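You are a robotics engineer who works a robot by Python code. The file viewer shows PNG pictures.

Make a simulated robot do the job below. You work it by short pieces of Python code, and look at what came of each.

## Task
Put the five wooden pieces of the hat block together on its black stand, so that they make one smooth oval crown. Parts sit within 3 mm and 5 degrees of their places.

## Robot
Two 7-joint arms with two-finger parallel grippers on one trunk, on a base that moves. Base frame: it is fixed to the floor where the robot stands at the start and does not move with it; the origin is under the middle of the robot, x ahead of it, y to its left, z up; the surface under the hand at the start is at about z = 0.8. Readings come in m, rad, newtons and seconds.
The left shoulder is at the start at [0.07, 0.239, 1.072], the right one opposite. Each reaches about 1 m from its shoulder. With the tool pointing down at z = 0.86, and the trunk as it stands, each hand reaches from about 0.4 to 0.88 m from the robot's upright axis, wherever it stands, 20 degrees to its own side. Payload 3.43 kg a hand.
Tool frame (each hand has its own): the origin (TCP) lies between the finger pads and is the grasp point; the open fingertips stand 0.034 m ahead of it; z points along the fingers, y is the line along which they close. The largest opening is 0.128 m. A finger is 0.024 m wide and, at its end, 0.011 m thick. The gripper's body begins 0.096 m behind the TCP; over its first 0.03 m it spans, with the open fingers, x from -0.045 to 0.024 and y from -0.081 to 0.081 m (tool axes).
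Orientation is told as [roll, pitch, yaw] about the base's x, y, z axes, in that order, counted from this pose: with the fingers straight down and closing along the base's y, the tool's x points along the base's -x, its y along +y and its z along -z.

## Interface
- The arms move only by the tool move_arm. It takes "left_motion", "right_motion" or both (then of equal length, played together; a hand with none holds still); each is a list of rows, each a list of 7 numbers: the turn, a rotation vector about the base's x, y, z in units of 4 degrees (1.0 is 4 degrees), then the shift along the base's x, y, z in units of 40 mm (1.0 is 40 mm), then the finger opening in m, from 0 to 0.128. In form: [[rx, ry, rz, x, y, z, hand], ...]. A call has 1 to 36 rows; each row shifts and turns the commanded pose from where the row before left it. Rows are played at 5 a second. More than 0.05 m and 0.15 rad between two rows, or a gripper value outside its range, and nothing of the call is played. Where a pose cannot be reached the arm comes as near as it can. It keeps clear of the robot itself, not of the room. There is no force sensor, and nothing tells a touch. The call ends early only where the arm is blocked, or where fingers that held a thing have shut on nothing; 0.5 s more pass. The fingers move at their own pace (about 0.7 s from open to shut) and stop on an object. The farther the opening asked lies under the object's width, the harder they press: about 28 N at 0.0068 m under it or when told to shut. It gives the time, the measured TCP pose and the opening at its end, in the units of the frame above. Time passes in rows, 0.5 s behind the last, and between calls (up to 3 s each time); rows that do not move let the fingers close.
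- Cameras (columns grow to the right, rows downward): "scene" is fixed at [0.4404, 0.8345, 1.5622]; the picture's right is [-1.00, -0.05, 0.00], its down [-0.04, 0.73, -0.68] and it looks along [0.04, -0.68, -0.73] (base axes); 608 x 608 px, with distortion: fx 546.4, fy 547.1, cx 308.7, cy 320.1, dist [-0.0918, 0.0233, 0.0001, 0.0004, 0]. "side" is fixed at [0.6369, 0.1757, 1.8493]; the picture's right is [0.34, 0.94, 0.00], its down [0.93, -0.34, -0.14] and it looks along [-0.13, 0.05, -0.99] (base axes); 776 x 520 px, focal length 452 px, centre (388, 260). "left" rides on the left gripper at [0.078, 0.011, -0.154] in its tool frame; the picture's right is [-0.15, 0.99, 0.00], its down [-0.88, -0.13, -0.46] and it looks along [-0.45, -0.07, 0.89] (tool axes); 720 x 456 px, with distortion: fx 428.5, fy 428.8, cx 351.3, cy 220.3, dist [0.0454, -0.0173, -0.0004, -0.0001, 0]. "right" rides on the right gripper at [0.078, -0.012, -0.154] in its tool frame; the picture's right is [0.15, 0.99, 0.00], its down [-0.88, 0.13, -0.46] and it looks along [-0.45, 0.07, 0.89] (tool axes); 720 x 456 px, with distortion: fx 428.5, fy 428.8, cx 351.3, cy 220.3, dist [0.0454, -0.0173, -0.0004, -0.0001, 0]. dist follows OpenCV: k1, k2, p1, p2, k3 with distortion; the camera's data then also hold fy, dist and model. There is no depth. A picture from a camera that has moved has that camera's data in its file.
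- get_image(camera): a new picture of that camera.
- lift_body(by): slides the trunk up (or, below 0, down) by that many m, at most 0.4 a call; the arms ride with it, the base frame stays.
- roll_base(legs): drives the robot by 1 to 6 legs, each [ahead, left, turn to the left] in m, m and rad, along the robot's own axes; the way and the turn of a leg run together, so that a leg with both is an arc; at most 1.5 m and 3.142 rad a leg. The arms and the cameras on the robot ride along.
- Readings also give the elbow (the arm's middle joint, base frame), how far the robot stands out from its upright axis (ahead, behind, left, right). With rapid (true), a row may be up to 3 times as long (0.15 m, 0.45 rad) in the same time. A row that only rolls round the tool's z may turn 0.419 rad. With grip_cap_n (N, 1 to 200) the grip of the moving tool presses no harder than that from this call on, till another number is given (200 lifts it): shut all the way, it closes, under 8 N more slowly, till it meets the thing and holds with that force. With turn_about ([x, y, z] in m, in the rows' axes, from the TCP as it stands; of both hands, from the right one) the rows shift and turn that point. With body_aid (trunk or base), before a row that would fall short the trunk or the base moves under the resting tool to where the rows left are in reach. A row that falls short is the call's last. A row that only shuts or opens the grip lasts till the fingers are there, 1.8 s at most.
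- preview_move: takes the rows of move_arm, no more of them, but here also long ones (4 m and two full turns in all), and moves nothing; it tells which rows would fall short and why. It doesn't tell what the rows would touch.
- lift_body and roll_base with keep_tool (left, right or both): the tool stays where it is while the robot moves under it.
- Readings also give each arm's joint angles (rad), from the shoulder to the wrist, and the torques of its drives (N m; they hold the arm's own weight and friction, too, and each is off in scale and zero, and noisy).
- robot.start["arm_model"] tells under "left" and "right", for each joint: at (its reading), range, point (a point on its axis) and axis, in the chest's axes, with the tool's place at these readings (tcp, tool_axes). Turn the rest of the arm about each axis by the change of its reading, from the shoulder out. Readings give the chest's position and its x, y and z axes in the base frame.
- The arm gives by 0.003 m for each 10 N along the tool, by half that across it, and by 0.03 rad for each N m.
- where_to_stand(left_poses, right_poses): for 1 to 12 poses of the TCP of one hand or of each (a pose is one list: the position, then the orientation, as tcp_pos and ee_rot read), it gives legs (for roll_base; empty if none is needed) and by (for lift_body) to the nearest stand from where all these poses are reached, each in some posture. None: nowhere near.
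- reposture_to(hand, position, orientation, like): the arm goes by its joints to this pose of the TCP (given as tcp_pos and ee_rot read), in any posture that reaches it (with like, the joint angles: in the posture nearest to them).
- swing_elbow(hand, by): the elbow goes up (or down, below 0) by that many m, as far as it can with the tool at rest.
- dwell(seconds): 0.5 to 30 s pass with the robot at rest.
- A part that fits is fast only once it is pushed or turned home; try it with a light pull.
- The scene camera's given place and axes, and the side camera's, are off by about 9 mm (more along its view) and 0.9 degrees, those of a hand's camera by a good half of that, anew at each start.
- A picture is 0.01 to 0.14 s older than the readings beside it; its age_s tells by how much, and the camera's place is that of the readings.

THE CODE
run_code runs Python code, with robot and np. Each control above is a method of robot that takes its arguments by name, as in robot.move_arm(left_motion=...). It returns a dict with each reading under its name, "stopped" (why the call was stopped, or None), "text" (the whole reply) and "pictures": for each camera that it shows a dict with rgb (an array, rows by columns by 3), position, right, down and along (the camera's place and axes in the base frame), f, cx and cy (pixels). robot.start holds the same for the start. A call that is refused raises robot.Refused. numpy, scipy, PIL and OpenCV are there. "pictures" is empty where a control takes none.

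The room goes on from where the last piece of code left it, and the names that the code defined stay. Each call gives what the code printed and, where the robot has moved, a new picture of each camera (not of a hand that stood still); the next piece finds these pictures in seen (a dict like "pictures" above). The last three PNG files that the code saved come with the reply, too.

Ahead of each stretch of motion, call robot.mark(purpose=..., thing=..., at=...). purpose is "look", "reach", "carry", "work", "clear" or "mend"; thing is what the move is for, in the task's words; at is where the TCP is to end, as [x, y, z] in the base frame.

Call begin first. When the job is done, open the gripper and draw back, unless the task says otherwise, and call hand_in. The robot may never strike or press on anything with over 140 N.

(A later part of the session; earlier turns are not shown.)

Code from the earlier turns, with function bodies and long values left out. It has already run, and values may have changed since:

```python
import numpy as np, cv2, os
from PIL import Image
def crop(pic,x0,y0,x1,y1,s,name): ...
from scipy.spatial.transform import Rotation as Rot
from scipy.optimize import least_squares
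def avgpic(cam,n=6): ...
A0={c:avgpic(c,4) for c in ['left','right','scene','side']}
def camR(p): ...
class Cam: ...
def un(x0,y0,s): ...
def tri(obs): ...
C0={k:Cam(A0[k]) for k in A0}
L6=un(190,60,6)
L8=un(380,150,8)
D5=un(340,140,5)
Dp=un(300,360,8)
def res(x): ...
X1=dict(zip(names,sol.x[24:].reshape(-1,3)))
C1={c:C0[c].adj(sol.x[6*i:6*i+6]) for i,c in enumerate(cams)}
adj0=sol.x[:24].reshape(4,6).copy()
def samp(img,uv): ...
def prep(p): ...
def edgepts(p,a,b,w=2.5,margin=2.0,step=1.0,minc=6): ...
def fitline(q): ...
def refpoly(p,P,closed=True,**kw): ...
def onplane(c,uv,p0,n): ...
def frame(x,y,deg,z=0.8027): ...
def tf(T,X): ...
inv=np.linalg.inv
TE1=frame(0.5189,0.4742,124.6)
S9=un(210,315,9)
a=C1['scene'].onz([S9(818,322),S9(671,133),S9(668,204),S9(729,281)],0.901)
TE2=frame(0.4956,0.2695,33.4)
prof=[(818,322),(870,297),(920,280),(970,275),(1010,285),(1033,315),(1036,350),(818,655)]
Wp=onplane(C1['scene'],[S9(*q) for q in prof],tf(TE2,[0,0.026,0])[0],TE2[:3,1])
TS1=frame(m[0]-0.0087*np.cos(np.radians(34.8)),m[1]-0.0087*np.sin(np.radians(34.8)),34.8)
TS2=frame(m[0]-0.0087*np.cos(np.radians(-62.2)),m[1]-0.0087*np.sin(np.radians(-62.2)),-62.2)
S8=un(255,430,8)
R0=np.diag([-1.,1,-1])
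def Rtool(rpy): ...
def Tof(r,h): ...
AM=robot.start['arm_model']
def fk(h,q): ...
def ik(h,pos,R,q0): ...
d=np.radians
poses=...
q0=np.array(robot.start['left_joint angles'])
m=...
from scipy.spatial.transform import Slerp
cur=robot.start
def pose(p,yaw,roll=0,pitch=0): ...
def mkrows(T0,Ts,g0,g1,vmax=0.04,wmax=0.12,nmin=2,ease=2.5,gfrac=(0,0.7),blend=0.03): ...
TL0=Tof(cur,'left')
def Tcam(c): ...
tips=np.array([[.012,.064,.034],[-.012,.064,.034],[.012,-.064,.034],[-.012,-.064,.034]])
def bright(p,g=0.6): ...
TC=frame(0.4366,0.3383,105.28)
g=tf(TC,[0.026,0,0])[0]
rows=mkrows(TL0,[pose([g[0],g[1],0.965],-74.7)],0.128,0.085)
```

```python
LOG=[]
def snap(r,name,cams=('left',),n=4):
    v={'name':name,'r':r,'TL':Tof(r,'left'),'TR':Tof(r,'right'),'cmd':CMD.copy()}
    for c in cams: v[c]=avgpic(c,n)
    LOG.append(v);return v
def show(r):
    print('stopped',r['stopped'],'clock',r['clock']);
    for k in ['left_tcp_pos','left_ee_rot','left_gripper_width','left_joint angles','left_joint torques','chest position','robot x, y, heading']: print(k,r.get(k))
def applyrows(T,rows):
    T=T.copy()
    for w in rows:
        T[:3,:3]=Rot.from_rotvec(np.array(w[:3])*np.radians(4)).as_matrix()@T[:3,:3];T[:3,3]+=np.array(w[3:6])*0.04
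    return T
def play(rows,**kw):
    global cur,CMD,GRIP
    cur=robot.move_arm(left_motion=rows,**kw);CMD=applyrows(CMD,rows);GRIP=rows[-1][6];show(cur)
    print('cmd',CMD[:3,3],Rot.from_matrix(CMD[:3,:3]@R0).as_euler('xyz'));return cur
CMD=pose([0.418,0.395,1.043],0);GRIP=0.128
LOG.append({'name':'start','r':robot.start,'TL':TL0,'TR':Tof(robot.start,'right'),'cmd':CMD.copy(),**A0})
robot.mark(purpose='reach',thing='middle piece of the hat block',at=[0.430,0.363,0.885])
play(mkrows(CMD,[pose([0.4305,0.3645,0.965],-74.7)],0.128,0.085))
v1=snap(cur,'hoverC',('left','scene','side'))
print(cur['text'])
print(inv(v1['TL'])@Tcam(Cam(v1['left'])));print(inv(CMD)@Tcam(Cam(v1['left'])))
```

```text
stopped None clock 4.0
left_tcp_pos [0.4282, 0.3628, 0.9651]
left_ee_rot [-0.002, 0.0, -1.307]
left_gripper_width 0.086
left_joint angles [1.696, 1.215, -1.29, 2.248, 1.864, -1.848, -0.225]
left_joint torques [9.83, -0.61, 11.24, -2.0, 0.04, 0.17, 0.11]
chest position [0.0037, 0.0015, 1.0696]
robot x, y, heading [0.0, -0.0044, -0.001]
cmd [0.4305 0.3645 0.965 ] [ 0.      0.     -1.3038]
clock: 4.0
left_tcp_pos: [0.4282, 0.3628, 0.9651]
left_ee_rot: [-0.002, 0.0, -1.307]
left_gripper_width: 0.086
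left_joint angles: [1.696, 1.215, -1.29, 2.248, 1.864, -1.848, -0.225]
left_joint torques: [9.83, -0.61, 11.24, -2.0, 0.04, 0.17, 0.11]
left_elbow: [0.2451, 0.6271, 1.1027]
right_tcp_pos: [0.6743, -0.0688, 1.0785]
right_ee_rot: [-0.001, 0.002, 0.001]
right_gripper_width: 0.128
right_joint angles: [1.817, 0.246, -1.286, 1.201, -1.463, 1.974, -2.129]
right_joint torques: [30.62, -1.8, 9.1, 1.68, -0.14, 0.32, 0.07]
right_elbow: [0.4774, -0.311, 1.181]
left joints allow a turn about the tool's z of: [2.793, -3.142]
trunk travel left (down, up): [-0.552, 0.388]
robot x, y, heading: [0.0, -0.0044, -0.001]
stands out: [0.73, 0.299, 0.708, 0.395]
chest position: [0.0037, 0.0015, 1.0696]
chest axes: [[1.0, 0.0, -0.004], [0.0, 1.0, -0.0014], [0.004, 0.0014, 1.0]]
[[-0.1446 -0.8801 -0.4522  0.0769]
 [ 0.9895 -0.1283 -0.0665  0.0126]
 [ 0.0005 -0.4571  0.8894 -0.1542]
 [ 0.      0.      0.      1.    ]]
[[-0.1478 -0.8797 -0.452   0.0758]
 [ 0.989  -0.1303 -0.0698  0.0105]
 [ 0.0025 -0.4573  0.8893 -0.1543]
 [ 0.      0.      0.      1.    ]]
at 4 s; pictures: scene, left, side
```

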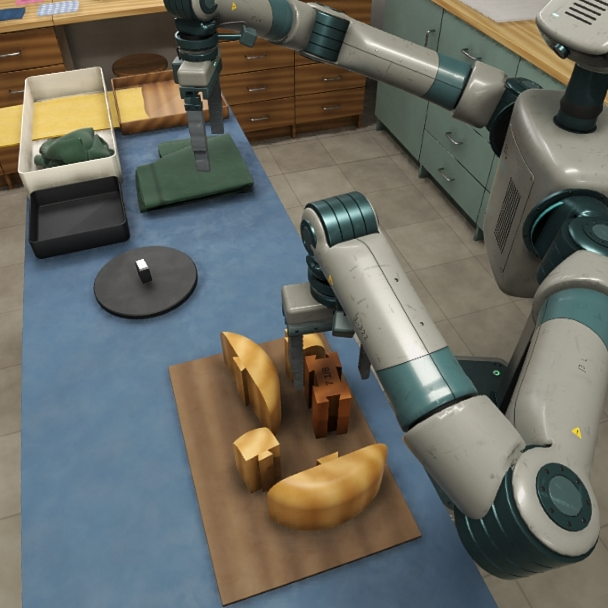

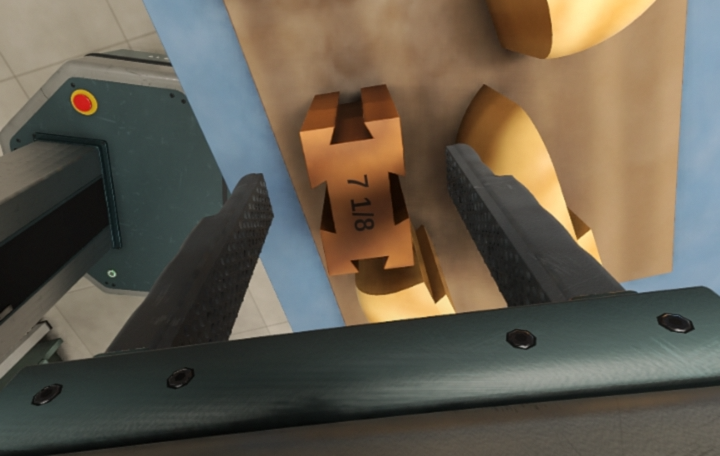

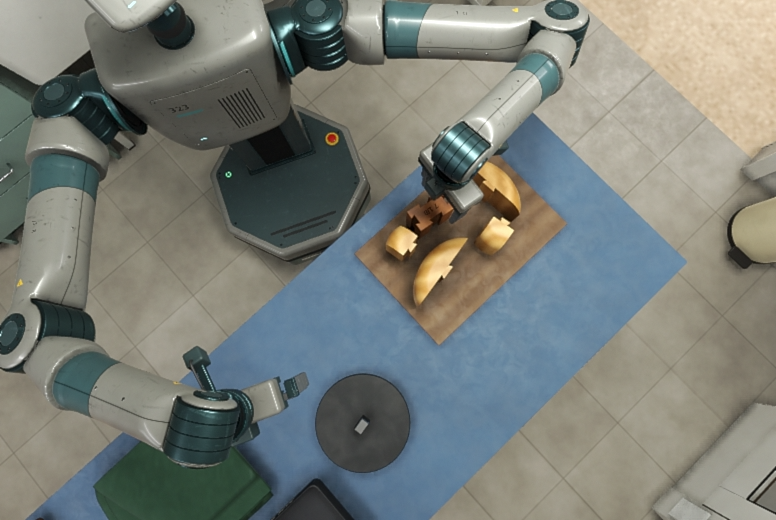

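```python
from scipy.spatial import cKDTree
import time
SH=dict(H=0.0983,cl=0.0448,cw=0.0258,sd=0.009,sn=0.0076,sh=0.0116,dl=0.005,tn=0.0071,th=0.011,td=0.0087,ew=0.0258,a=0.097,b=0.076,rh=0.035,rv=0.035,
        bl=0.208,bw=0.143,R=0.105,pl=0.015,pw=0.010,ph=0.035,pc=0.002,pz=0.003,dt=0.010)
def dome(S,th,ph):
    d=S['rh']*(1-np.cos(ph));return np.stack([(S['a']-d)*np.cos(th),(S['b']-d)*np.sin(th),S['H']-S['rv']+S['rv']*np.sin(ph)+0*th],-1)
def g2l(kind,S,X):
    return np.stack([S['cl']-X[...,0],-X[...,1],X[...,2]],-1) if kind=='E' else np.stack([S['cw']-X[...,1],X[...,0],X[...,2]],-1)
def corepoly(S):
    l,w,d,n,h,e=S['cl'],S['cw'],S['sd'],S['sn'],S['sh'],S['dl']
    q=[(-l,w),(-n-e,w),(-h-e,w-d),(h+e,w-d),(n+e,w),(l,w),(l,n),(l-d,h),(l-d,-h),(l,-n)]
    return np.array(q+[(-x,-y) for x,y in q])
def model(kind,S):
    E=[];Wt=[];H=S['H']
    def ln(a,b,n,w=1): E.append(np.linspace(a,b,n));Wt.append(w)
    def cv_(X,w=1): E.append(X);Wt.append(w)
    if kind=='C':
        q=corepoly(S);ns=[32,10,33,10,32,18,10,23,10,18]*2
        for i in range(20):
            a=q[i];b=q[(i+1)%20];ln([*a,H],[*b,H],ns[i]);ln([*a,0],[*b,0],ns[i],.6);ln([*a,0],[*a,H],70,.7 if i%5 in(0,1,4) else .3)
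    elif kind in 'ES':
        e=0 if kind=='E' else S['dl'];n,h,d=S['tn']+e,S['th']+e,S['td'];ph=np.linspace(0,np.pi/2,50);ins=S['rh']*(1-np.cos(ph));z=H-S['rv']+S['rv']*np.sin(ph)
        ln([d,-h,H],[d,h,H],22 if kind=='E' else 32);ln([d-.001,-h+.002,0],[d-.001,h-.002,0],22,0)
        for s in(1,-1):
            ln([0,s*n,H],[d,s*h,H],10);ln([d,s*h,0.01],[d,s*h,H],70,.8);ln([0,s*n,0.01],[0,s*n,H],70,.3)
            if kind=='E':
                w=S['ew'];x=S['cl']-(S['a']-ins)*np.sqrt(1-(w/(S['b']-ins))**2)
                ln([0,s*n,H],[0,s*w,H],19);ln([0,s*n,0],[0,s*w,0],19,.6);ln([0,s*w,0],[0,s*w,H],70,.8)
                ln([0,s*w,H],[x[-1],s*w,H],6);cv_(np.c_[x,s*w+0*x,z],.6);ln([x[0],s*w,0],[x[0],s*w,z[0]],45,.6);ln([0,s*w,0],[x[0],s*w,0],45,.6)
            else:
                y=(S['a']-ins)*np.sqrt(1-(S['cw']/(S['b']-ins))**2)
                ln([0,s*n,H],[0,s*y[-1],H],36);cv_(np.c_[0*y,s*y,z],.8);ln([0,s*y[0],0],[0,s*y[0],z[0]],45,.6);ln([0,s*n,0],[0,s*y[0],0],70,.6)
        t0=np.arcsin((S['ew'] if kind=='E' else S['cw'])/S['b']);t=np.linspace(-t0,t0,50) if kind=='E' else np.linspace(t0,np.pi-t0,180)
        cv_(g2l(kind,S,np.c_[S['a']*np.cos(t),S['b']*np.sin(t),0*t]),.4)
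    elif kind=='B':
        l,w=S['bl'],S['bw'];q=[(-l,w),(l,w),(l,-w),(-l,-w)]
        for i in range(4): ln([*q[i],0],[*q[(i+1)%4],0],150,.3)
    elif kind=='D':
        t=np.linspace(0,2*np.pi,400);cv_(np.c_[S['R']*np.cos(t),S['R']*np.sin(t),0*t],.5);cv_(np.c_[S['R']*np.cos(t),S['R']*np.sin(t),0*t-S['dt']],.3)
        sg=np.array([(-1,1),(1,1),(1,-1),(-1,-1)]);q=sg*[S['pl'],S['pw']];q2=sg*[S['pl']-S['pc'],S['pw']-S['pc']];h=S['ph'];h2=h-S['pz']
        for i in range(4):
            j=(i+1)%4;ln([*q[i],0],[*q[j],0],25,.6);ln([*q[i],h2],[*q[j],h2],25);ln([*q2[i],h],[*q2[j],h],25);ln([*q[i],0],[*q[i],h2],25,.6)
    return E,Wt
_mc={}
def mpts(kind,S):
    k=(kind,)+tuple(S.values())
    if k not in _mc:
        if len(_mc)>400:_mc.clear()
        _mc[k]=np.concatenate(model(kind,S)[0])
    return _mc[k]
def inside(kind,S,X,m):
    x,y,z=X[...,0],X[...,1],X[...,2];H=S['H'];ax=np.abs(x);ay=np.abs(y);zz=(z>m)&(z<H-m)
    if kind=='C':
        k=(S['sh']-S['sn'])/S['sd'];dx=S['cl']-ax;dy=S['cw']-ay
        return zz&(dx>m)&(dy>m)&~((dx<S['sd']+m)&(ay<S['sn']+k*dx+m))&~((dy<S['sd']+m)&(ax<S['sn']+S['dl']+k*dy+m))
    if kind in 'ES':
        e=0 if kind=='E' else S['dl'];t=(x>-.002)&(x<S['td']-m)&(ay<S['tn']+e+(S['th']-S['tn'])/S['td']*x-m)
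        ins=S['rh']*(1-np.sqrt(1-np.clip((z+m-H+S['rv'])/S['rv'],0,1)**2))+m
        gx,gy=(S['cl']-x,y) if kind=='E' else (y,S['cw']-x)
        b=(x<-m)&((gx/(S['a']-ins))**2+(gy/(S['b']-ins))**2<1)
        if kind=='E': b&=ay<S['ew']-m
        return zz&(t|b)
    if kind=='D':
        c=np.clip((z-S['ph']+S['pz'])/S['pz'],0,1)*S['pc']+m
        return ((z<-m)&(z>-S['dt'])&(np.hypot(x,y)<S['R']-m))|((z>-.001)&(z<S['ph']-m)&(ax<S['pl']-c)&(ay<S['pw']-c))
    return np.zeros(x.shape,bool)
def raybox(o,d,lo,hi):
    with np.errstate(all='ignore'):
        a=(np.array(lo)-o)/d;b=(np.array(hi)-o)/d
    t0=np.minimum(a,b).max(1);t1=np.maximum(a,b).min(1);return (t1>np.maximum(t0,0))&(t0<1)
def gripocc(X,c,T,w,own):
    Ti=inv(T);o=tf(Ti,X);d=tf(Ti,c)-o;m=0.0015 if own else 0.004;h=w/2;occ=np.zeros(len(X),bool)
    for s in(1,-1):
        for z0,z1,t,xw in[(-0.008,.034,.014,.012),(-.05,-.008,.022,.013),(-.1,-.05,.028,.014)]:
            ys=sorted([s*(h-m),s*(h+t+m)]);occ|=raybox(o,d,[-xw-m,ys[0],z0],[xw+m,ys[1],z1+m])
    if not own:
        occ|=raybox(o,d,[-.05,-.095,-.17],[.035,.095,-.09])|raybox(o,d,[-.07,-.07,-.31],[.07,.07,-.15])|raybox(o,d,[0,-.03,-.2],[.11,.05,-.135])
    return occ
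def capsocc(X,c,a,b,r):
    occ=np.zeros(len(X),bool);d=c-X;L=np.linalg.norm(d,axis=1);d=d/L[:,None]
    for t in np.linspace(0,1,15):
        p=a+(b-a)*t;s=np.clip(((p-X)*d).sum(1),0,L);occ|=np.linalg.norm(X+s[:,None]*d-p,axis=1)<r
    return occ
PO={}   # poses by name
class View:
    # objs: list of (kind, chain of pose names); cam: chain of pose names
    def __init__(s,v,cam,chain,objs,tool=None,wt=1): s.v=v;s.cam=cam;s.p=v[cam];s.chain=chain;s.objs=objs;s.tool=tool;s.wt=wt;s.base=Cam(s.p)
    def C(s,PO_=None):
        T=ch(s.chain,PO_);c=s.base;c.R=T[:3,:3];c.t=T[:3,3];return c
def ch(chain,PO_=None):
    PO_=PO_ or PO;T=np.eye(4)
    for n in chain.split('*'): T=T@PO_[n]
    return T
def visible(V,X,me):
    c=V.C();d=c.t-X;d/=np.linalg.norm(d,axis=1,keepdims=True);ss=np.r_[np.arange(0.0004,0.01,0.0005),np.arange(.01,.1,.0015),np.arange(.1,.3,.003)]
    uv=c.proj(X);h,w=V.p['rgb'].shape[:2];cc=(X-c.t)@c.R
    ok=(uv[:,0]>5)&(uv[:,0]<w-6)&(uv[:,1]>5)&(uv[:,1]<h-6)&(cc[:,2]>0.02)&(np.hypot(cc[:,0],cc[:,1])<1.15*cc[:,2])
    if V.cam=='left': ok&=uv[:,1]<360-uv[:,0]*0.113
    if V.cam=='right': ok&=uv[:,1]<305+uv[:,0]*0.113
    r=V.v['r'];TL=ch(V.tool) if V.tool else V.v['TL']
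    ok&=~gripocc(X,c.t,TL,r['left_gripper_width'],V.cam=='left')
    if V.cam=='right':
        for poly in([(480,178),(505,180),(570,232),(700,380),(540,380),(466,232)],[(190,137),(217,140),(217,198),(120,330),(0,330),(0,270),(125,172)]):
            mk=np.zeros((h,w),np.uint8);cv2.fillPoly(mk,[np.array(poly,np.int32)],1);ii=np.clip(np.nan_to_num(uv),0,[w-1,h-1]).astype(int);ok&=mk[ii[:,1],ii[:,0]]==0
    else: ok&=~gripocc(X,c.t,V.v['TR'],r['right_gripper_width'],False)
    if V.cam in('scene','side'): ok&=~capsocc(X,c.t,tf(TL,[0,0,-.236])[0],np.array(r['left_elbow']),.07)
    idx=np.where(ok)[0]
    for j,(k,chn) in enumerate(V.objs):
        if k=='B' or len(idx)==0: continue
        Ti=inv(ch(chn));o=tf(Ti,X[idx]);dd=d[idx]@Ti[:3,:3].T
        near=raybox(o,dd*.3,[-.11,-.11,-.02],[.11,.11,.105]);ii=np.where(near)[0]
        occ=inside(k,SH,o[ii,None]+dd[ii,None]*ss[None,:,None],0.00008 if j==me else -0.0000).any(1)
        ok[idx[ii[occ]]]=False;idx=np.where(ok)[0]
    return ok,uv
def silh(kind,c):
    t0=np.arcsin(SH['cw']/SH['b']);th=np.linspace(-.7,.7,70) if kind=='E' else np.linspace(t0,np.pi-t0,150);ph=np.linspace(0.02,1.55,90)
    T,Pp=np.meshgrid(th,ph,indexing='ij');f=lambda a,b:g2l(kind,SH,dome(SH,a,b));X=f(T,Pp)
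    N=np.cross(f(T+1e-4,Pp)-X,f(T,Pp+1e-4)-X);N/=np.linalg.norm(N,axis=-1,keepdims=True);s=(N*(c-X)).sum(-1)
    i,j=np.where(s[:,:-1]*s[:,1:]<0);Xs=X[i,j];k=(Xs[:,0]<-.001)&((np.abs(Xs[:,1])<SH['ew']-.001)|(kind=='S'));i=i[k];j=j[k]
    return th[i],ph[j],X[i,j],np.cross(N[i,j],c-X[i,j])
def predict(V):
    c=V.C();out=[]
    for j,(k,chn) in enumerate(V.objs):
        T=ch(chn);E,Wt=model(k,SH);X=np.concatenate(E);Tg=np.concatenate([np.gradient(e,axis=0) for e in E]);eid=np.concatenate([[i+100*j]*len(e) for i,e in enumerate(E)]);w=np.concatenate([[a]*len(e) for a,e in zip(Wt,E)]);n0=len(X);tp=np.zeros((0,2))
        if k in'ES':
            a,b,Xs,Ts=silh(k,tf(inv(T),c.t)[0]);tp=np.c_[a,b];X=np.r_[X,Xs];Tg=np.r_[Tg,Ts];eid=np.r_[eid,[99+100*j]*len(a)];w=np.r_[w,[.35]*len(a)]
        Tg=Tg/(np.linalg.norm(Tg,axis=1,keepdims=True)+1e-12);ok,uv=visible(V,tf(T,X),j);t=c.proj(tf(T,X+Tg*1e-4))-uv;t/=np.linalg.norm(t,axis=1,keepdims=True)+1e-12
        i=np.where(ok)[0];out.append(dict(i=i,uv=uv[i],n=np.c_[-t[i,1],t[i,0]],eid=eid[i],w=w[i],tp=tp,n0=n0))
    return out
def measure(V,w=2.5,minc=4,sep=2.6):
    pr=predict(V);alluv=np.concatenate([o['uv'] for o in pr]);alle=np.concatenate([o['eid'] for o in pr]);V.M=[];V.pr=pr
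    if len(alluv)==0:return
    tree=cKDTree(alluv);img=prep(V.p)
    for o,(k,chn) in zip(pr,V.objs):
        if len(o['i'])==0: continue
        keep=np.array([np.all(alle[l]==e) for l,e in zip(tree.query_ball_point(o['uv'],sep),o['eid'])])&(o['w']>0)
        last=np.array([-9,-9.])
        for a in np.where(keep)[0]:
            if np.linalg.norm(o['uv'][a]-last)<1.2: keep[a]=False
            else: last=o['uv'][a]
        a=np.where(keep)[0]
        if len(a)==0: continue
        ss=np.arange(-w-2,w+2.001,0.125);v=samp(img,o['uv'][a,None]+ss[None,:,None]*o['n'][a,None]);dv=v[:,8:]-v[:,:-8];g=np.linalg.norm(dv,axis=-1);sc=ss[4:-4];R_=[]
        for m in range(len(a)):
            gg=g[m];pk=np.where((gg[1:-1]>=gg[:-2])&(gg[1:-1]>gg[2:])&(np.abs(sc[1:-1])<=w))[0]+1
            if len(pk)==0: continue
            kk=pk[np.argmax(gg[pk]*(1-.4*(sc[pk]/w)**2))]
            if gg[kk]<minc or gg[kk]<.5*gg.max(): continue
            lo=hi=kk;thr=.65*gg[kk]
            while lo>0 and gg[lo-1]>thr: lo-=1
            while hi<len(sc)-1 and gg[hi+1]>thr: hi+=1
            if hi-lo>28: continue
            ww=gg[lo:hi+1]-thr;s0=(ww*sc[lo:hi+1]).sum()/ww.sum();l0=v[m,max(kk+4-12,0)].mean();l1=v[m,min(kk+4+12,len(ss)-1)].mean()
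            R_.append((a[m],s0,(l1-l0)/(l1+l0+1),min(1,gg[kk]/15)))
        if not R_: continue
        R_=np.array(R_);b=R_[:,0].astype(int)
        V.M.append(dict(k=k,chn=chn,i=o['i'][b],uv=o['uv'][b]+R_[:,1:2]*o['n'][b],n=o['n'][b],con=R_[:,2],w=o['w'][b]*R_[:,3],tp=o['tp'],eid=o['eid'][b]))
BI=dict(left=0.,right=0.,scene=0.,side=0.)
def vres(V,PO_,S,B,raw=False):
    c=V.C(PO_);r=[]
    for m in V.M:
        X=mpts(m['k'],S)
        if len(m['tp']): X=np.r_[X,g2l(m['k'],S,dome(S,m['tp'][:,0],m['tp'][:,1]))]
        e=((c.proj(tf(ch(m['chn'],PO_),X[m['i']]))-m['uv'])*m['n']).sum(1)-B[V.cam]*m['con']
        if raw: r.append(e);continue
        s=ROB;r.append(np.sign(e)*s*np.sqrt(np.log1p((e/s)**2))*m['w']*V.wt/0.5)
    return r if raw else (np.concatenate(r) if r else np.zeros(0))
def dT(x):
    T=np.eye(4);T[:3,:3]=Rot.from_rotvec(x[:3]).as_matrix();T[:3,3]=x[3:];return T
def lg(T): return np.r_[Rot.from_matrix(T[:3,:3]).as_rotvec(),T[:3,3]]
ROB=0.4;FULL=[0,1,2,3,4,5];FLAT=[2,3,4]
def solve(Vs,free,shape=(),bias=(),prior=lambda P,S:[],iters=6):
    global COV
    par=[('p',n,i) for n,ds in free.items() for i in ds]+[('s',n,0) for n in shape]+[('b',n,0) for n in bias]
    def app(dx,P,S,B):
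        P=dict(P);S=dict(S);B=dict(B);acc={}
        for (t,n,i),x in zip(par,dx):
            if x==0: continue
            if t=='p': acc.setdefault(n,np.zeros(6))[i]=x
            elif t=='s': S[n]+=x
            else: B[n]+=x
        for n,x in acc.items(): P[n]=P[n]@dT(x)
        return P,S,B
    S0=dict(SH);pri=lambda P,S,B:np.r_[np.concatenate([np.atleast_1d(a) for a in prior(P,S)]+[np.zeros(0)]),[(S[n]-S0[n])/.003 for n in shape],[B[n]/.5 for n in bias]]
    uses=[set(V.chain.split('*'))|{n for m in V.M for n in m['chn'].split('*')} for V in Vs]
    for it in range(iters):
        r0=[vres(V,PO,SH,BI) for V in Vs]+[pri(PO,SH,BI)];off=np.r_[0,np.cumsum([len(a) for a in r0])];J=np.zeros((off[-1],len(par)))
        for j,(t,n,i) in enumerate(par):
            dx=np.zeros(len(par));dx[j]=1e-6;P,S,B=app(dx,PO,SH,BI)
            for k,V in enumerate(Vs):
                if t=='s' or (t=='p' and n in uses[k]) or (t=='b' and n==V.cam): J[off[k]:off[k+1],j]=(vres(V,P,S,B)-r0[k])/1e-6
            J[off[-2]:,j]=(pri(P,S,B)-r0[-1])/1e-6
        r=np.concatenate(r0);A=J.T@J+np.diag([1 if t=='b' else 1e3 for t,_,_ in par]);dx=-np.linalg.solve(A,J.T@r);best=None
        for st in(1,.5,.2):
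            P,S,B=app(dx*st,PO,SH,BI);c=sum((vres(V,P,S,B)**2).sum() for V in Vs)+(pri(P,S,B)**2).sum()
            if best is None or c<best[0]: best=(c,P,S,B)
        if best[0]>=r@r: break
        PO.update(best[1]);SH.update(best[2]);BI.update(best[3])
        if r@r-best[0]<.05: break
    COV=(par,inv(A));return r@r,len(r)
def fit(Vs,free,ws=(6,3,2),**kw):
    global ROB
    for w in ws:
        ROB=max(.35,w/4 if w>2.1 else 0)
        for V in Vs: measure(V,w)
        c=solve(Vs,free,**kw)
    return c
def report(Vs):
    for V in Vs: print(V.v['name'],V.cam,[(m['chn'].split('*')[-1],len(e),round(float(np.median(np.abs(e))*1.48),2)) for m,e in zip(V.M,vres(V,PO,SH,BI,True))])
def overlay(V,name,box=None,s=None,gam=.8):
    pr=predict(V);h,w=V.p['rgb'].shape[:2];x0,y0,x1,y1=box or(0,0,w,h);s=s or 1300/max(x1-x0,y1-y0)
    im=cv2.resize(np.ascontiguousarray(bright(V.p,gam)[y0:y1,x0:x1]),None,fx=s,fy=s,interpolation=cv2.INTER_CUBIC)
    for o in pr:
        for u in o['uv'][::2]: cv2.circle(im,tuple((((u-[x0,y0]+.5)*s-.5)*16).astype(int).tolist()),16,(0,255,0),-1,cv2.LINE_AA,4)
    Image.fromarray(im).save(name)
TB=frame(*((X1['B1']+X1['B3'])/2)[:2],112.85)
PO.update(B=TB,C=inv(TB)@TC,E1=inv(TB)@TE1,E2=inv(TB)@frame(.4956,.2692,34.5),S1=inv(TB)@TS1,S2=inv(TB)@TS2,D=inv(TB)@frame(.8187,.042,122.2,.811),
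          scene=Tcam(C1['scene']),side=Tcam(C1['side']),L0=Tcam(C1['left']),R0=Tcam(C1['right']),L1=Tcam(Cam(v1['left']).adj(adj0[0])))
ALL=[('B','B'),('C','B*C'),('E','B*E1'),('E','B*E2'),('S','B*S1'),('S','B*S2'),('D','B*D')]
v0=LOG[0]
Vs=[View(v0,'left','L0',ALL),View(v1,'left','L1',ALL),View(v0,'right','R0',ALL),View(v1,'scene','scene',ALL),View(v0,'side','side',ALL)]
t=time.time();overlay(Vs[1],'a.png');overlay(Vs[0],'b.png');print(time.time()-t)
```

```text
0.8957107067108154
at 4 s; pictures: a.png, b.png
```

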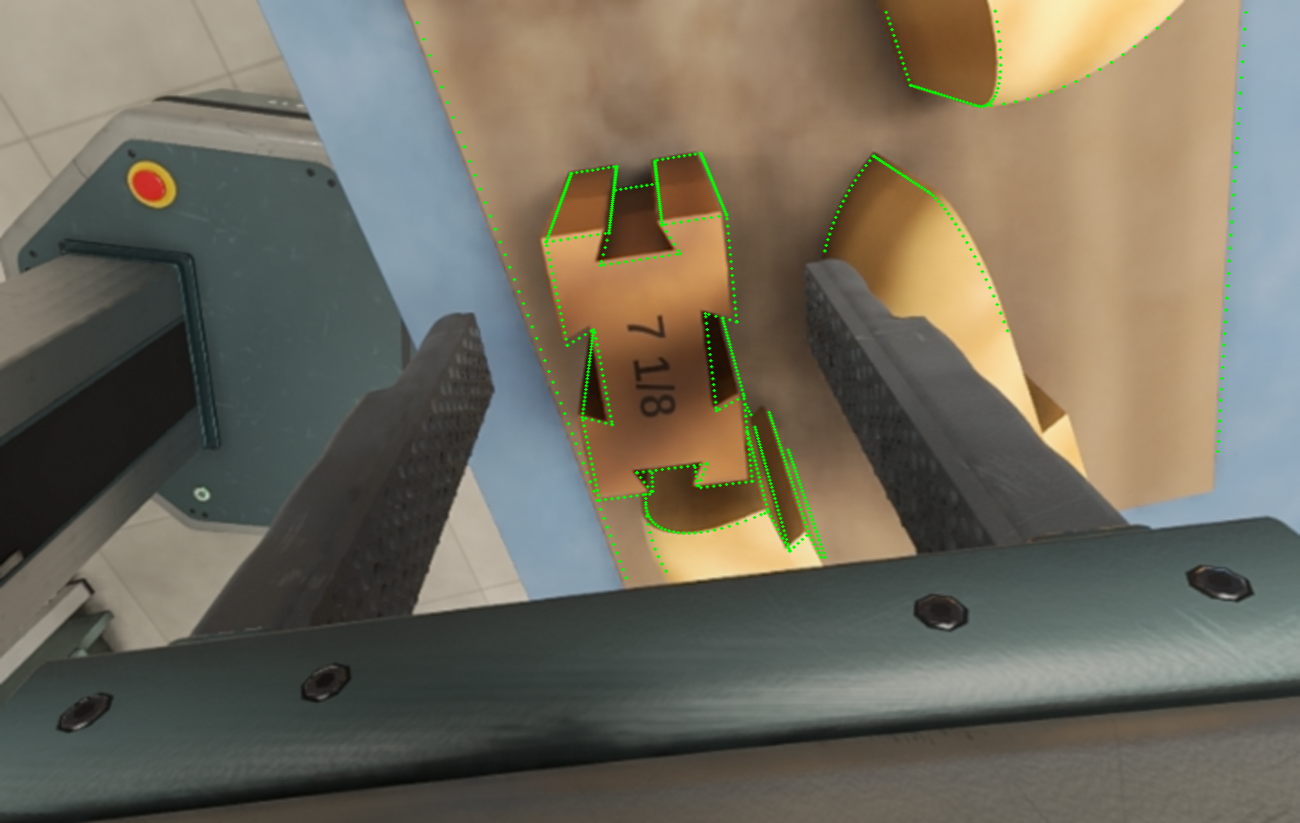

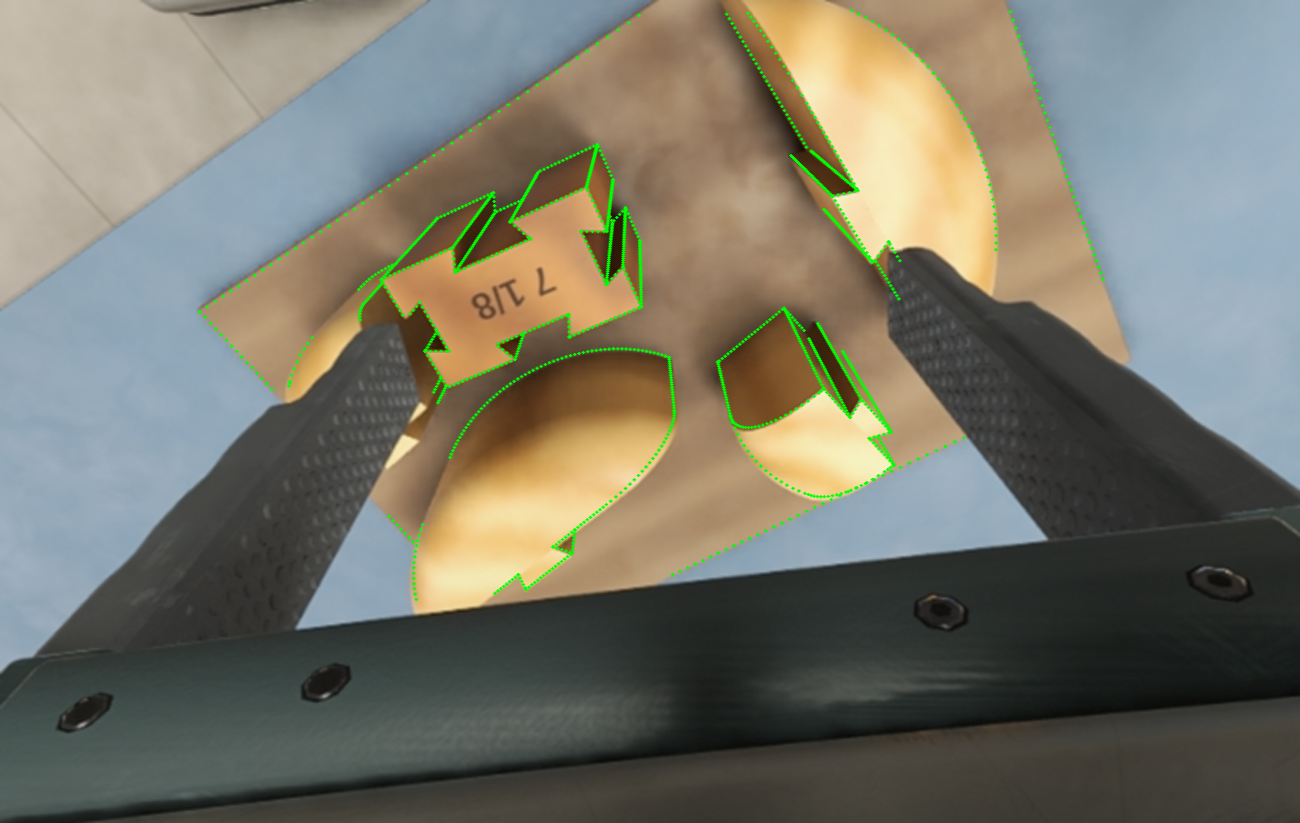

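```python
def mount(sg):
    al=np.array([-0.4522,-0.0662*sg,0.8894]);al/=np.linalg.norm(al);ri=np.array([-0.0662*sg,0.4522,0]);ri/=np.linalg.norm(ri)
    T=np.eye(4);T[:3,:3]=np.c_[ri,np.cross(al,ri),al];T[:3,3]=[0.0782,0.0114*sg,-0.154];return T
ML0=mount(1);MR0=mount(-1)
def Tpic(v,h='left'): return Tcam(Cam(v[h]))@inv(ML0 if h=='left' else MR0)
PO.update(ML=ML0@dT(adj0[0]),MR=MR0@dT(adj0[1]))
PO.update(T0=PO['L0']@inv(PO['ML']),T1=PO['L1']@inv(PO['ML']),TR0=PO['R0']@inv(PO['MR']))
Vs=[View(v0,'left','T0*ML',ALL,'T0'),View(v1,'left','T1*ML',ALL,'T1'),View(v0,'right','TR0*MR',ALL),View(v1,'scene','scene',ALL),View(v0,'side','side',ALL)]
Fa=un(470,120,5);Fb=un(10,165,5)
tipuv=np.array([Fa(115,97),Fa(111,330),Fb(1050,70),Fb(1112,282)])
sg6=lambda a,b,c=None:np.array([a,a,a,b,b,c or b])
cl_=Cam(A0['left'])
def toolprior(P,n,v,h='left'):
    out=[]
    for Tm in([Tof(v['r'],h)]+([Tpic(v,h)] if h in v else [])):
        out.append(np.r_[Rot.from_matrix(P[n][:3,:3]@Tm[:3,:3].T).as_rotvec(),P[n][:3,3]-Tm[:3,3]]/sg6(.003,.0015,.001))
    return np.concatenate(out)
def baseprior(P,S):
    cl_.R=P['ML'][:3,:3];cl_.t=P['ML'][:3,3];e=cl_.proj(tips)-tipuv
    return [lg(inv(ML0)@P['ML'])/sg6(.005,.003),lg(inv(MR0)@P['MR'])/sg6(.005,.003),lg(inv(Tcam(C0['scene']))@P['scene'])/sg6(.01,.007),lg(inv(Tcam(C0['side']))@P['side'])/sg6(.01,.007),e.ravel()/2.0]
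def pr1(P,S): return baseprior(P,S)+[toolprior(P,'T0',v0),toolprior(P,'T1',v1),toolprior(P,'TR0',v0,'right')]
free=dict(ML=FULL,MR=FULL,T0=FULL,T1=FULL,TR0=FULL,scene=FULL,side=FULL,B=[2,3,4,5],C=FLAT,E1=FLAT,E2=FLAT,S1=FLAT,S2=FLAT,D=[2,3,4,5])
t=time.time();print(fit(Vs,free,ws=(4,2.5,1.5),shape=list(SH),bias=list(BI),prior=pr1,iters=8),time.time()-t)
report(Vs);print({k:round(v*1000,2) for k,v in SH.items()},BI)
def desc(T): return np.r_[T[:3,3]*1000,Rot.from_matrix(T[:3,:3]).as_euler('xyz',degrees=True)].round(2)
def desct(T): return np.r_[T[:3,3]*1000,Rot.from_matrix(T[:3,:3]@R0).as_euler('xyz',degrees=True)].round(2)
for k,c in ALL: print(c,desc(ch(c)))
print('ML',lg(inv(ML0)@PO['ML']),'MR',lg(inv(MR0)@PO['MR']))
for n,v in(('T0',v0),('T1',v1)): print(n,desct(PO[n]),desct(v['TL']),desct(Tpic(v)),desct(v['cmd']),sep='\n  ')
print(baseprior(PO,SH)[-1]*2)
overlay(Vs[3],'a.png',(80,230,430,608));overlay(Vs[2],'b.png',(320,130,540,320));overlay(Vs[1],'c.png',(280,60,520,330))
```

```text
(np.float64(205.16826809781017), 5068) 4.428815841674805
start left [('B', 274, 0.29), ('C', 467, 0.09), ('E1', 215, 0.1), ('E2', 57, 0.21), ('S1', 220, 0.13), ('S2', 288, 0.1)]
hoverC left [('B', 165, 0.27), ('C', 444, 0.16), ('E1', 95, 0.17), ('E2', 157, 0.14), ('S1', 100, 0.11)]
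start right [('B', 107, 0.14), ('S1', 51, 0.29), ('D', 391, 0.3)]
hoverC scene [('B', 392, 0.2), ('C', 148, 0.17), ('E1', 137, 0.18), ('E2', 1, 0.09), ('S1', 198, 0.2), ('S2', 147, 0.16), ('D', 245, 0.33)]
start side [('B', 248, 0.28), ('C', 56, 0.08), ('E1', 29, 0.12), ('E2', 40, 0.18), ('S1', 100, 0.1), ('S2', 73, 0.15), ('D', 127, 0.36)]
{'H': np.float64(99.97), 'cl': np.float64(44.72), 'cw': np.float64(25.75), 'sd': np.float64(8.94), 'sn': np.float64(7.71), 'sh': np.float64(11.69), 'dl': np.float64(4.97), 'tn': np.float64(7.21), 'th': np.float64(10.73), 'td': np.float64(8.76), 'ew': np.float64(25.7), 'a': np.float64(97.26), 'b': np.float64(75.48), 'rh': np.float64(30.55), 'rv': np.float64(31.97), 'bl': np.float64(209.18), 'bw': np.float64(144.14), 'R': np.float64(104.81), 'pl': np.float64(14.63), 'pw': np.float64(9.58), 'ph': np.float64(38.66), 'pc': np.float64(1.25), 'pz': np.float64(5.54), 'dt': np.float64(13.39)} {'left': np.float64(0.24622062446265724), 'right': np.float64(-0.4540924178007524), 'scene': np.float64(0.159354017642478), 'side': np.float64(0.2869207794857311)}
B [503.76 398.95 804.65   0.     0.   112.75]
B*C [435.23 340.04 804.65   0.     0.   105.17]
B*E1 [517.37 475.47 804.65   0.     0.   124.6 ]
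B*E2 [494.07 271.13 804.65   0.     0.    33.59]
B*S1 [568.12 321.72 804.65   0.     0.    33.61]
B*S2 [426.23 482.05 804.65   0.     0.   -63.08]
B*D [818.2   42.31 809.79   0.     0.   123.48]
ML [ 0.0069  0.0002  0.0019 -0.0023  0.0038 -0.0013] MR [-0.0086  0.002  -0.0005  0.0022 -0.0029 -0.0025]
T0
  [ 417.65  394.27 1042.7    -0.02    0.17   -0.08]
  [ 417.9   396.3  1042.6    -0.11    0.17   -0.06]
  [ 418.37  392.92 1043.09   -0.03    0.16   -0.06]
  [ 418.  395. 1043.    0.    0.    0.]
T1
  [429.7  362.56 965.27  -0.14   0.08 -74.86]
  [428.2  362.8  965.1   -0.11   0.   -74.89]
  [429.63 361.84 965.33  -0.14   0.   -74.87]
  [430.5 364.5 965.    0.    0.  -74.7]
[-0.4205 -0.5236  0.2265  1.5751 -1.1979 -1.1249  0.2581  1.2247]
at 4 s; pictures: a.png, b.png, c.png
```

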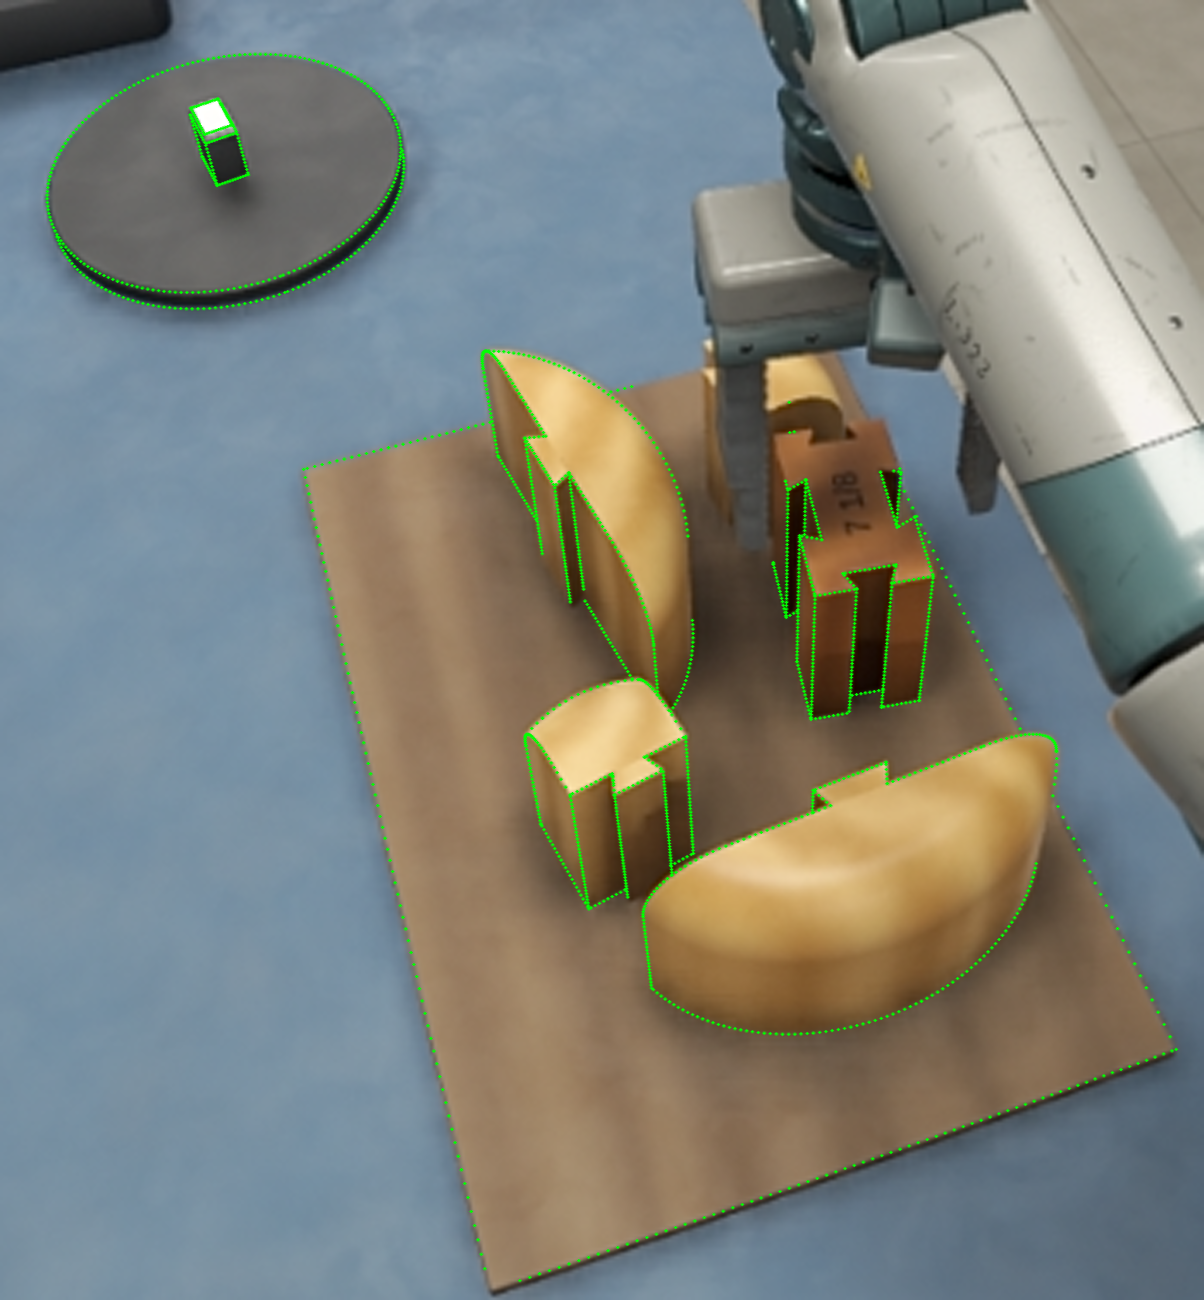

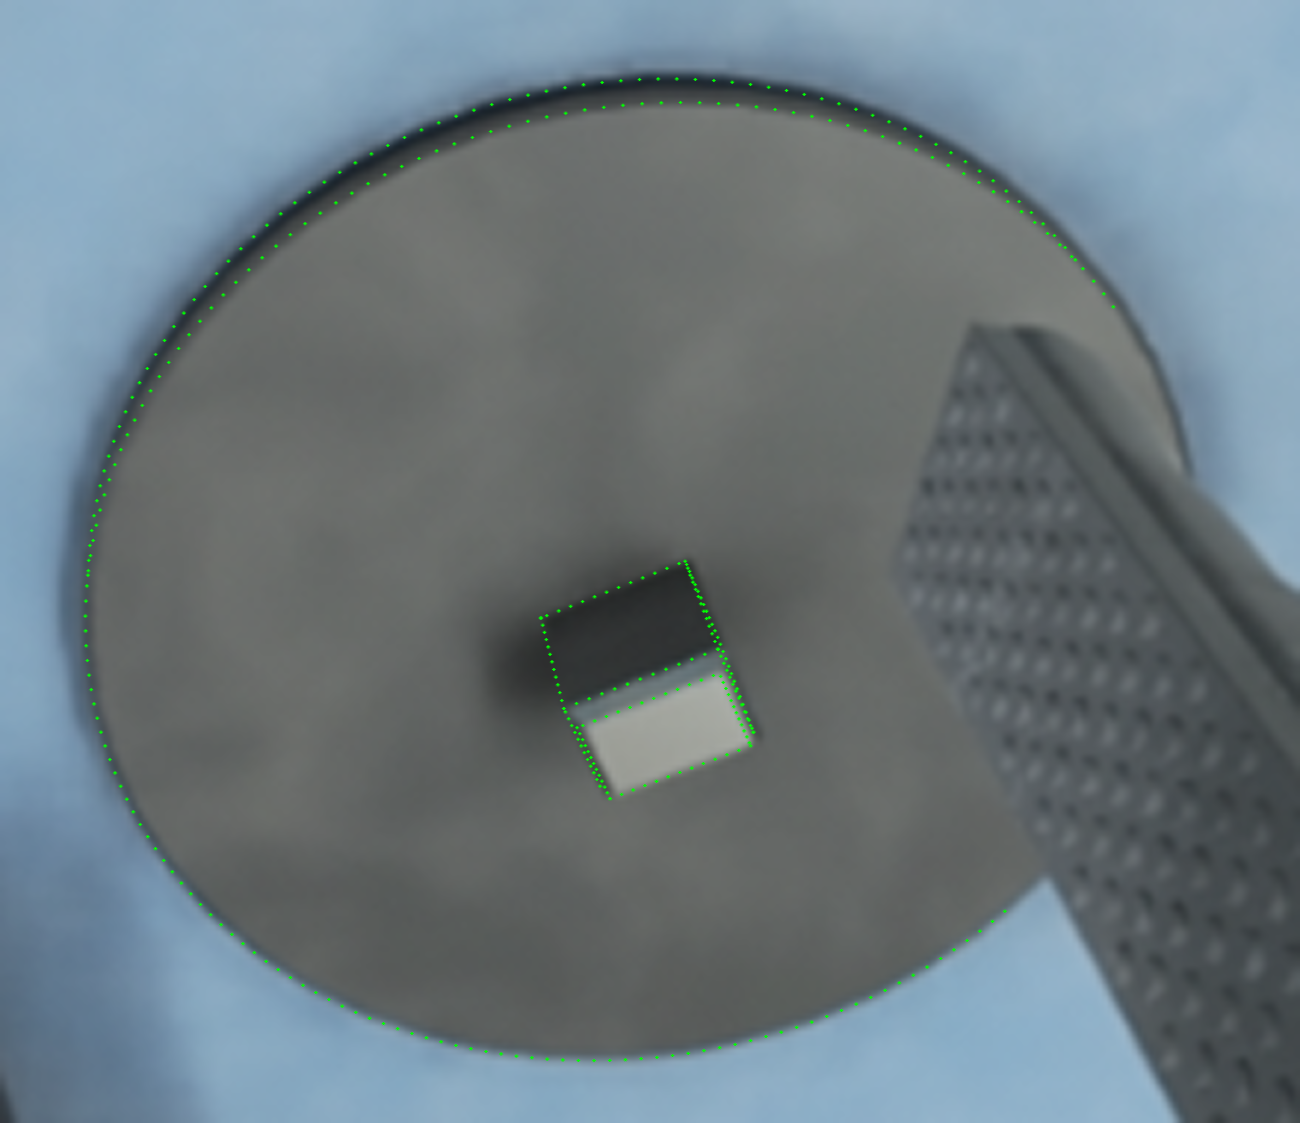

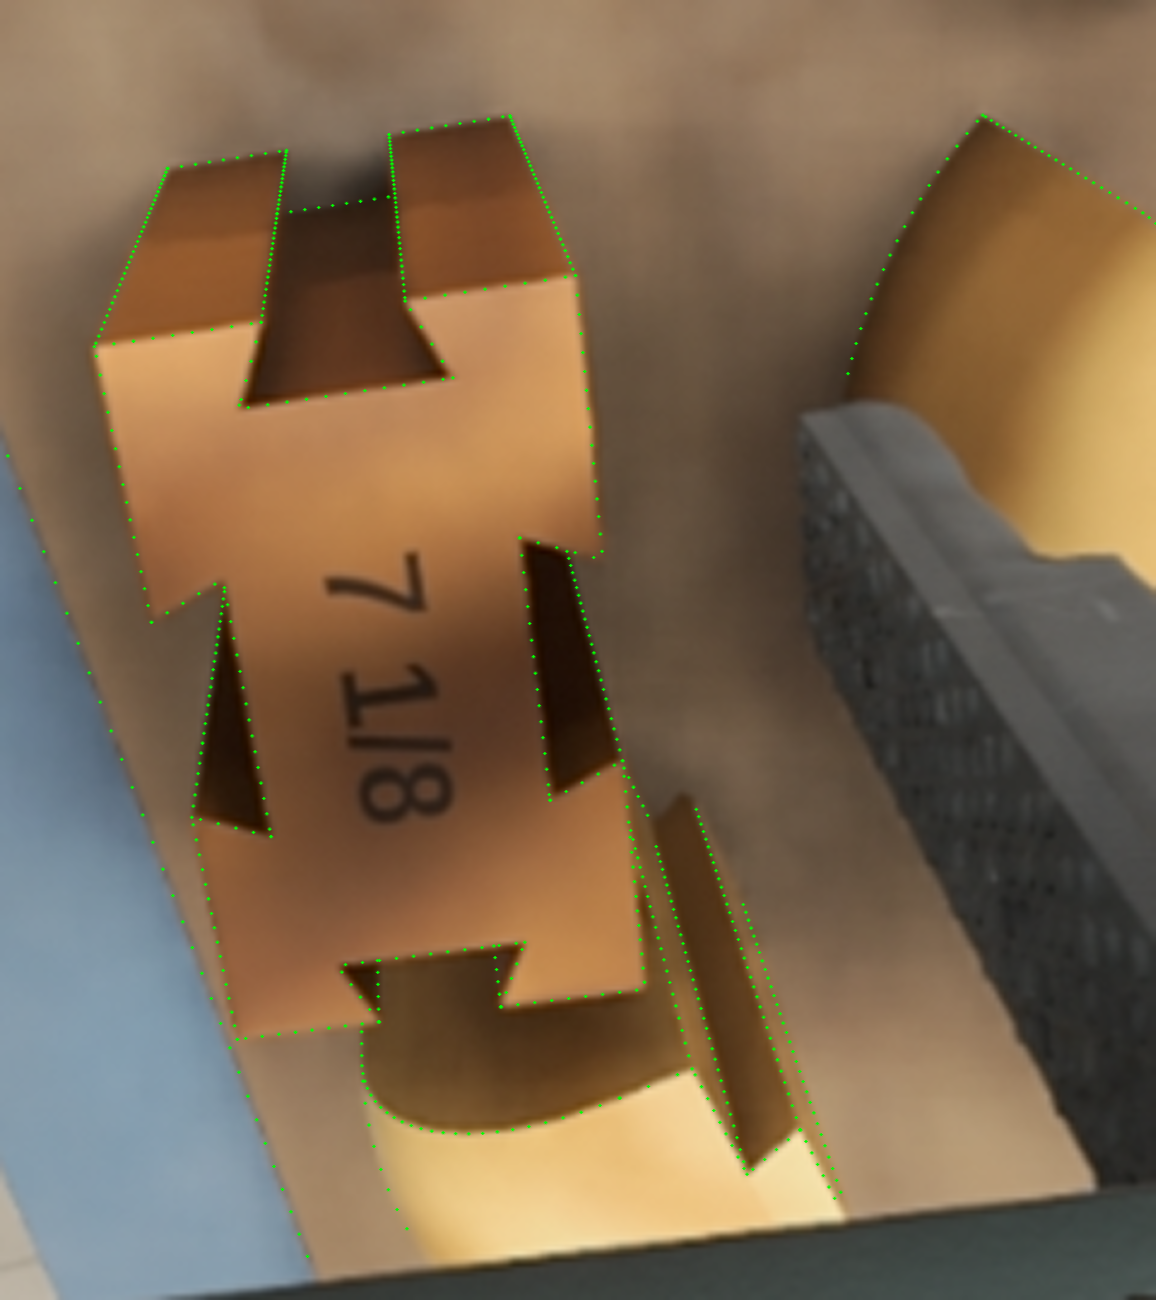

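```python
def corr(Tgoal,Tnow):
    # commanded pose that takes the tool from its measured pose to the goal
    T=np.eye(4);T[:3,:3]=Tgoal[:3,:3]@Tnow[:3,:3].T@CMD[:3,:3];T[:3,3]=CMD[:3,3]+Tgoal[:3,3]-Tnow[:3,3];return T
g=tf(ch('B*C'),[0.026,0,0.083])[0];G=pose(g,105.17-180)
rows=mkrows(CMD,[corr(G,PO['T1'])],0.085,0.07,vmax=0.03,gfrac=(0.3,1))+[[0,0,0,0,0,0,0.07]]+[[0,0,0,0,0,0,0.0]]
play(rows)
v2=snap(cur,'gripC',('left','scene'))
PO['T2']=Tpic(v2);PO['hC']=inv(PO['T2'])@ch('B*C')
O2=[o for o in ALL if o[0]!='C']+[('C','T2*hC')]
V2=[View(v2,'left','T2*ML',O2,'T2')]
print(fit(V2,dict(T2=FULL,hC=FULL),ws=(8,4,2),prior=lambda P,S:[toolprior(P,'T2',v2)]));report(V2)
print(desct(PO['T2']),desct(v2['TL']),desct(Tpic(v2)),desct(G),sep='\n');print(desc(ch('T2*hC')),desc(ch('B*C')));print(PO['hC'])
```

```text
stopped None clock 6.2
left_tcp_pos [0.427, 0.3664, 0.8861]
left_ee_rot [-0.001, -0.002, -1.307]
left_gripper_width 0.0518
left_joint angles [1.536, 1.264, -1.347, 2.307, 1.689, -1.714, -0.253]
left_joint torques [9.54, 1.51, 11.43, -1.02, 0.16, 0.35, -0.04]
chest position [0.0036, 0.0015, 1.0696]
robot x, y, heading [0.0, -0.0044, -0.001]
cmd [0.4292 0.3671 0.8874] [ 0.0025 -0.0013 -1.3033]
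(np.float64(33.66459432853984), 678)
gripC left [('B', 42, 0.58), ('E1', 122, 0.23), ('E2', 2, 0.2), ('S1', 128, 0.14), ('hC', 372, 0.14)]
[428.11 366.39 887.48  -0.04  -0.09 -74.86]
[427.   366.4  886.1   -0.06  -0.11 -74.89]
[426.53 365.2  886.37  -0.05  -0.12 -74.89]
[428.43 365.13 887.65   0.     0.   -74.83]
[435.18 339.84 804.72   0.09   0.12 105.21] [435.23 340.04 804.65   0.     0.   105.17]
[[ 1.     -0.0012  0.0005 -0.0273]
 [-0.0012 -1.      0.0008 -0.0001]
 [ 0.0005 -0.0008 -1.      0.0828]
 [ 0.      0.      0.      1.    ]]
at 6 s; pictures: scene, left, side
```

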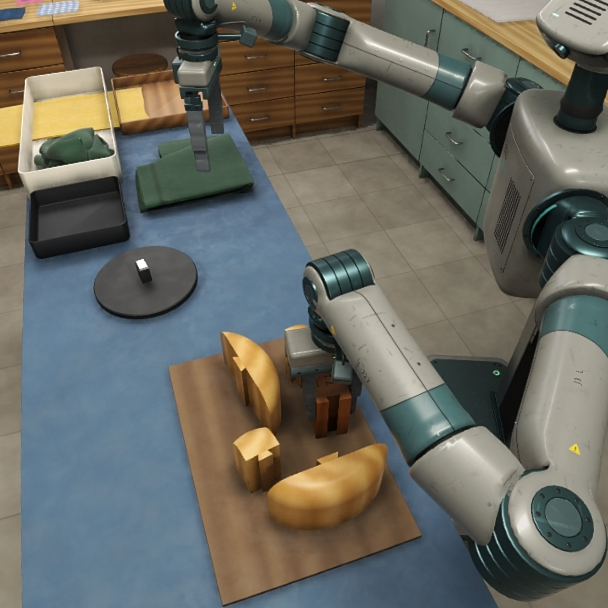

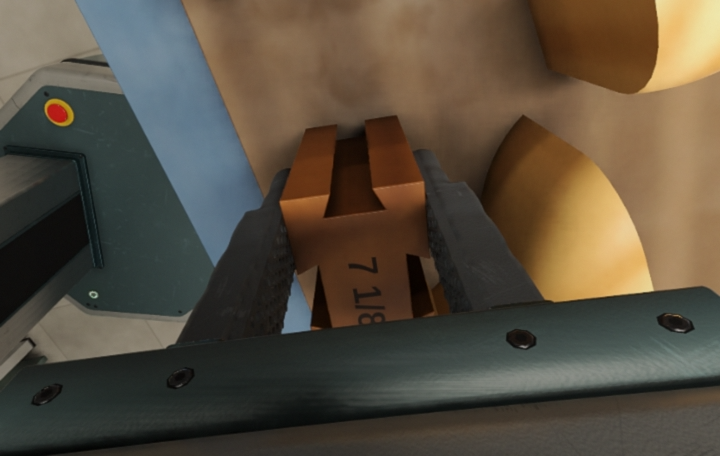

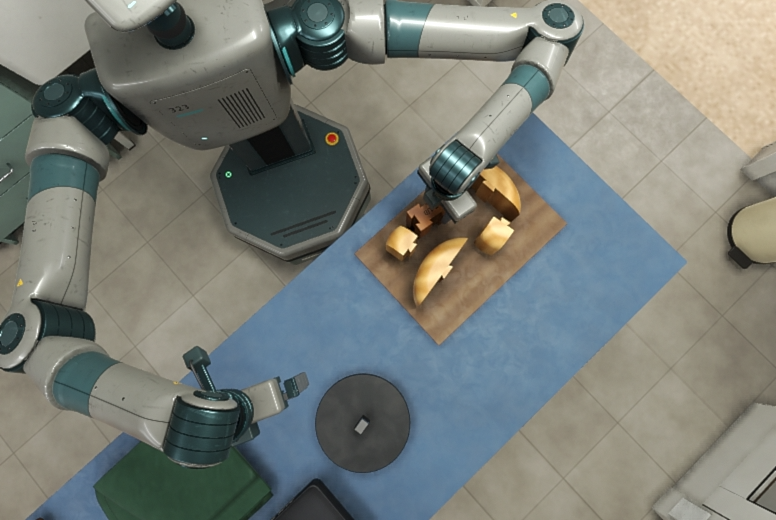

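```python
def longrows(T0,Ts,g):
    rows=[]
    for T in Ts:
        rows.append([float(x) for x in np.r_[Rot.from_matrix(T[:3,:3]@T0[:3,:3].T).as_rotvec()/np.radians(4),(T[:3,3]-T0[:3,3])/.04,g]]);T0=T
    return rows
for sh in [np.array([0.11,-0.18,0.125])]:
  for seq in [[([.80,.065,1.01],-57),([.80,.065,.89],-57),([.80,.065,.97],-57),([.53,.457,.97],-55),([.53,.457,.885],-55),([.53,.457,1.01],-55),([.855,-.015,1.01],-57),([.855,-.015,.89],-57),([.855,-.015,.97],-57),([.477,.259,.97],34),([.477,.259,.885],34),([.477,.259,1.01],34),([.78,.1,1.01],-57),([.78,.1,.89],-57)],
    [([.78,.1,.97],-57),([.55,.31,.97],-56),([.55,.31,.895],-56),([.55,.31,1.02],-56),([.78,.017,1.02],-57),([.78,.017,.94],-57),([.417,.5,.97],27),([.417,.5,.895],27),([.417,.5,1.02],27),([.858,.068,1.02],-57),([.858,.068,.94],-57)]]:
    print(robot.preview_move(left_motion=longrows(CMD,[pose(np.array(p)-sh,y) for p,y in seq],0.0))['text'])
c=Cam(A0['right'],ch('TR0*MR')[:3,:3],ch('TR0*MR')[:3,3]+sh)
print(c.proj(tf(ch('B*D'),[[0,0,0],[0,0,.1],[.1,0,.1],[-.1,0,.1],[0,.08,.1],[0,-.08,.1],[0,0,.2],[.1,0,.2]])))
```

```text
every row is in reach
every row is in reach
[[567.2301 132.7266]
 [608.5351 158.7957]
 [709.9659 119.1538]
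 [516.8523 194.6267]
 [595.084   90.1932]
 [620.521  218.1164]
 [669.5692 197.1342]
 [799.4927 150.183 ]]
at 6 s; pictures: scene, side
```

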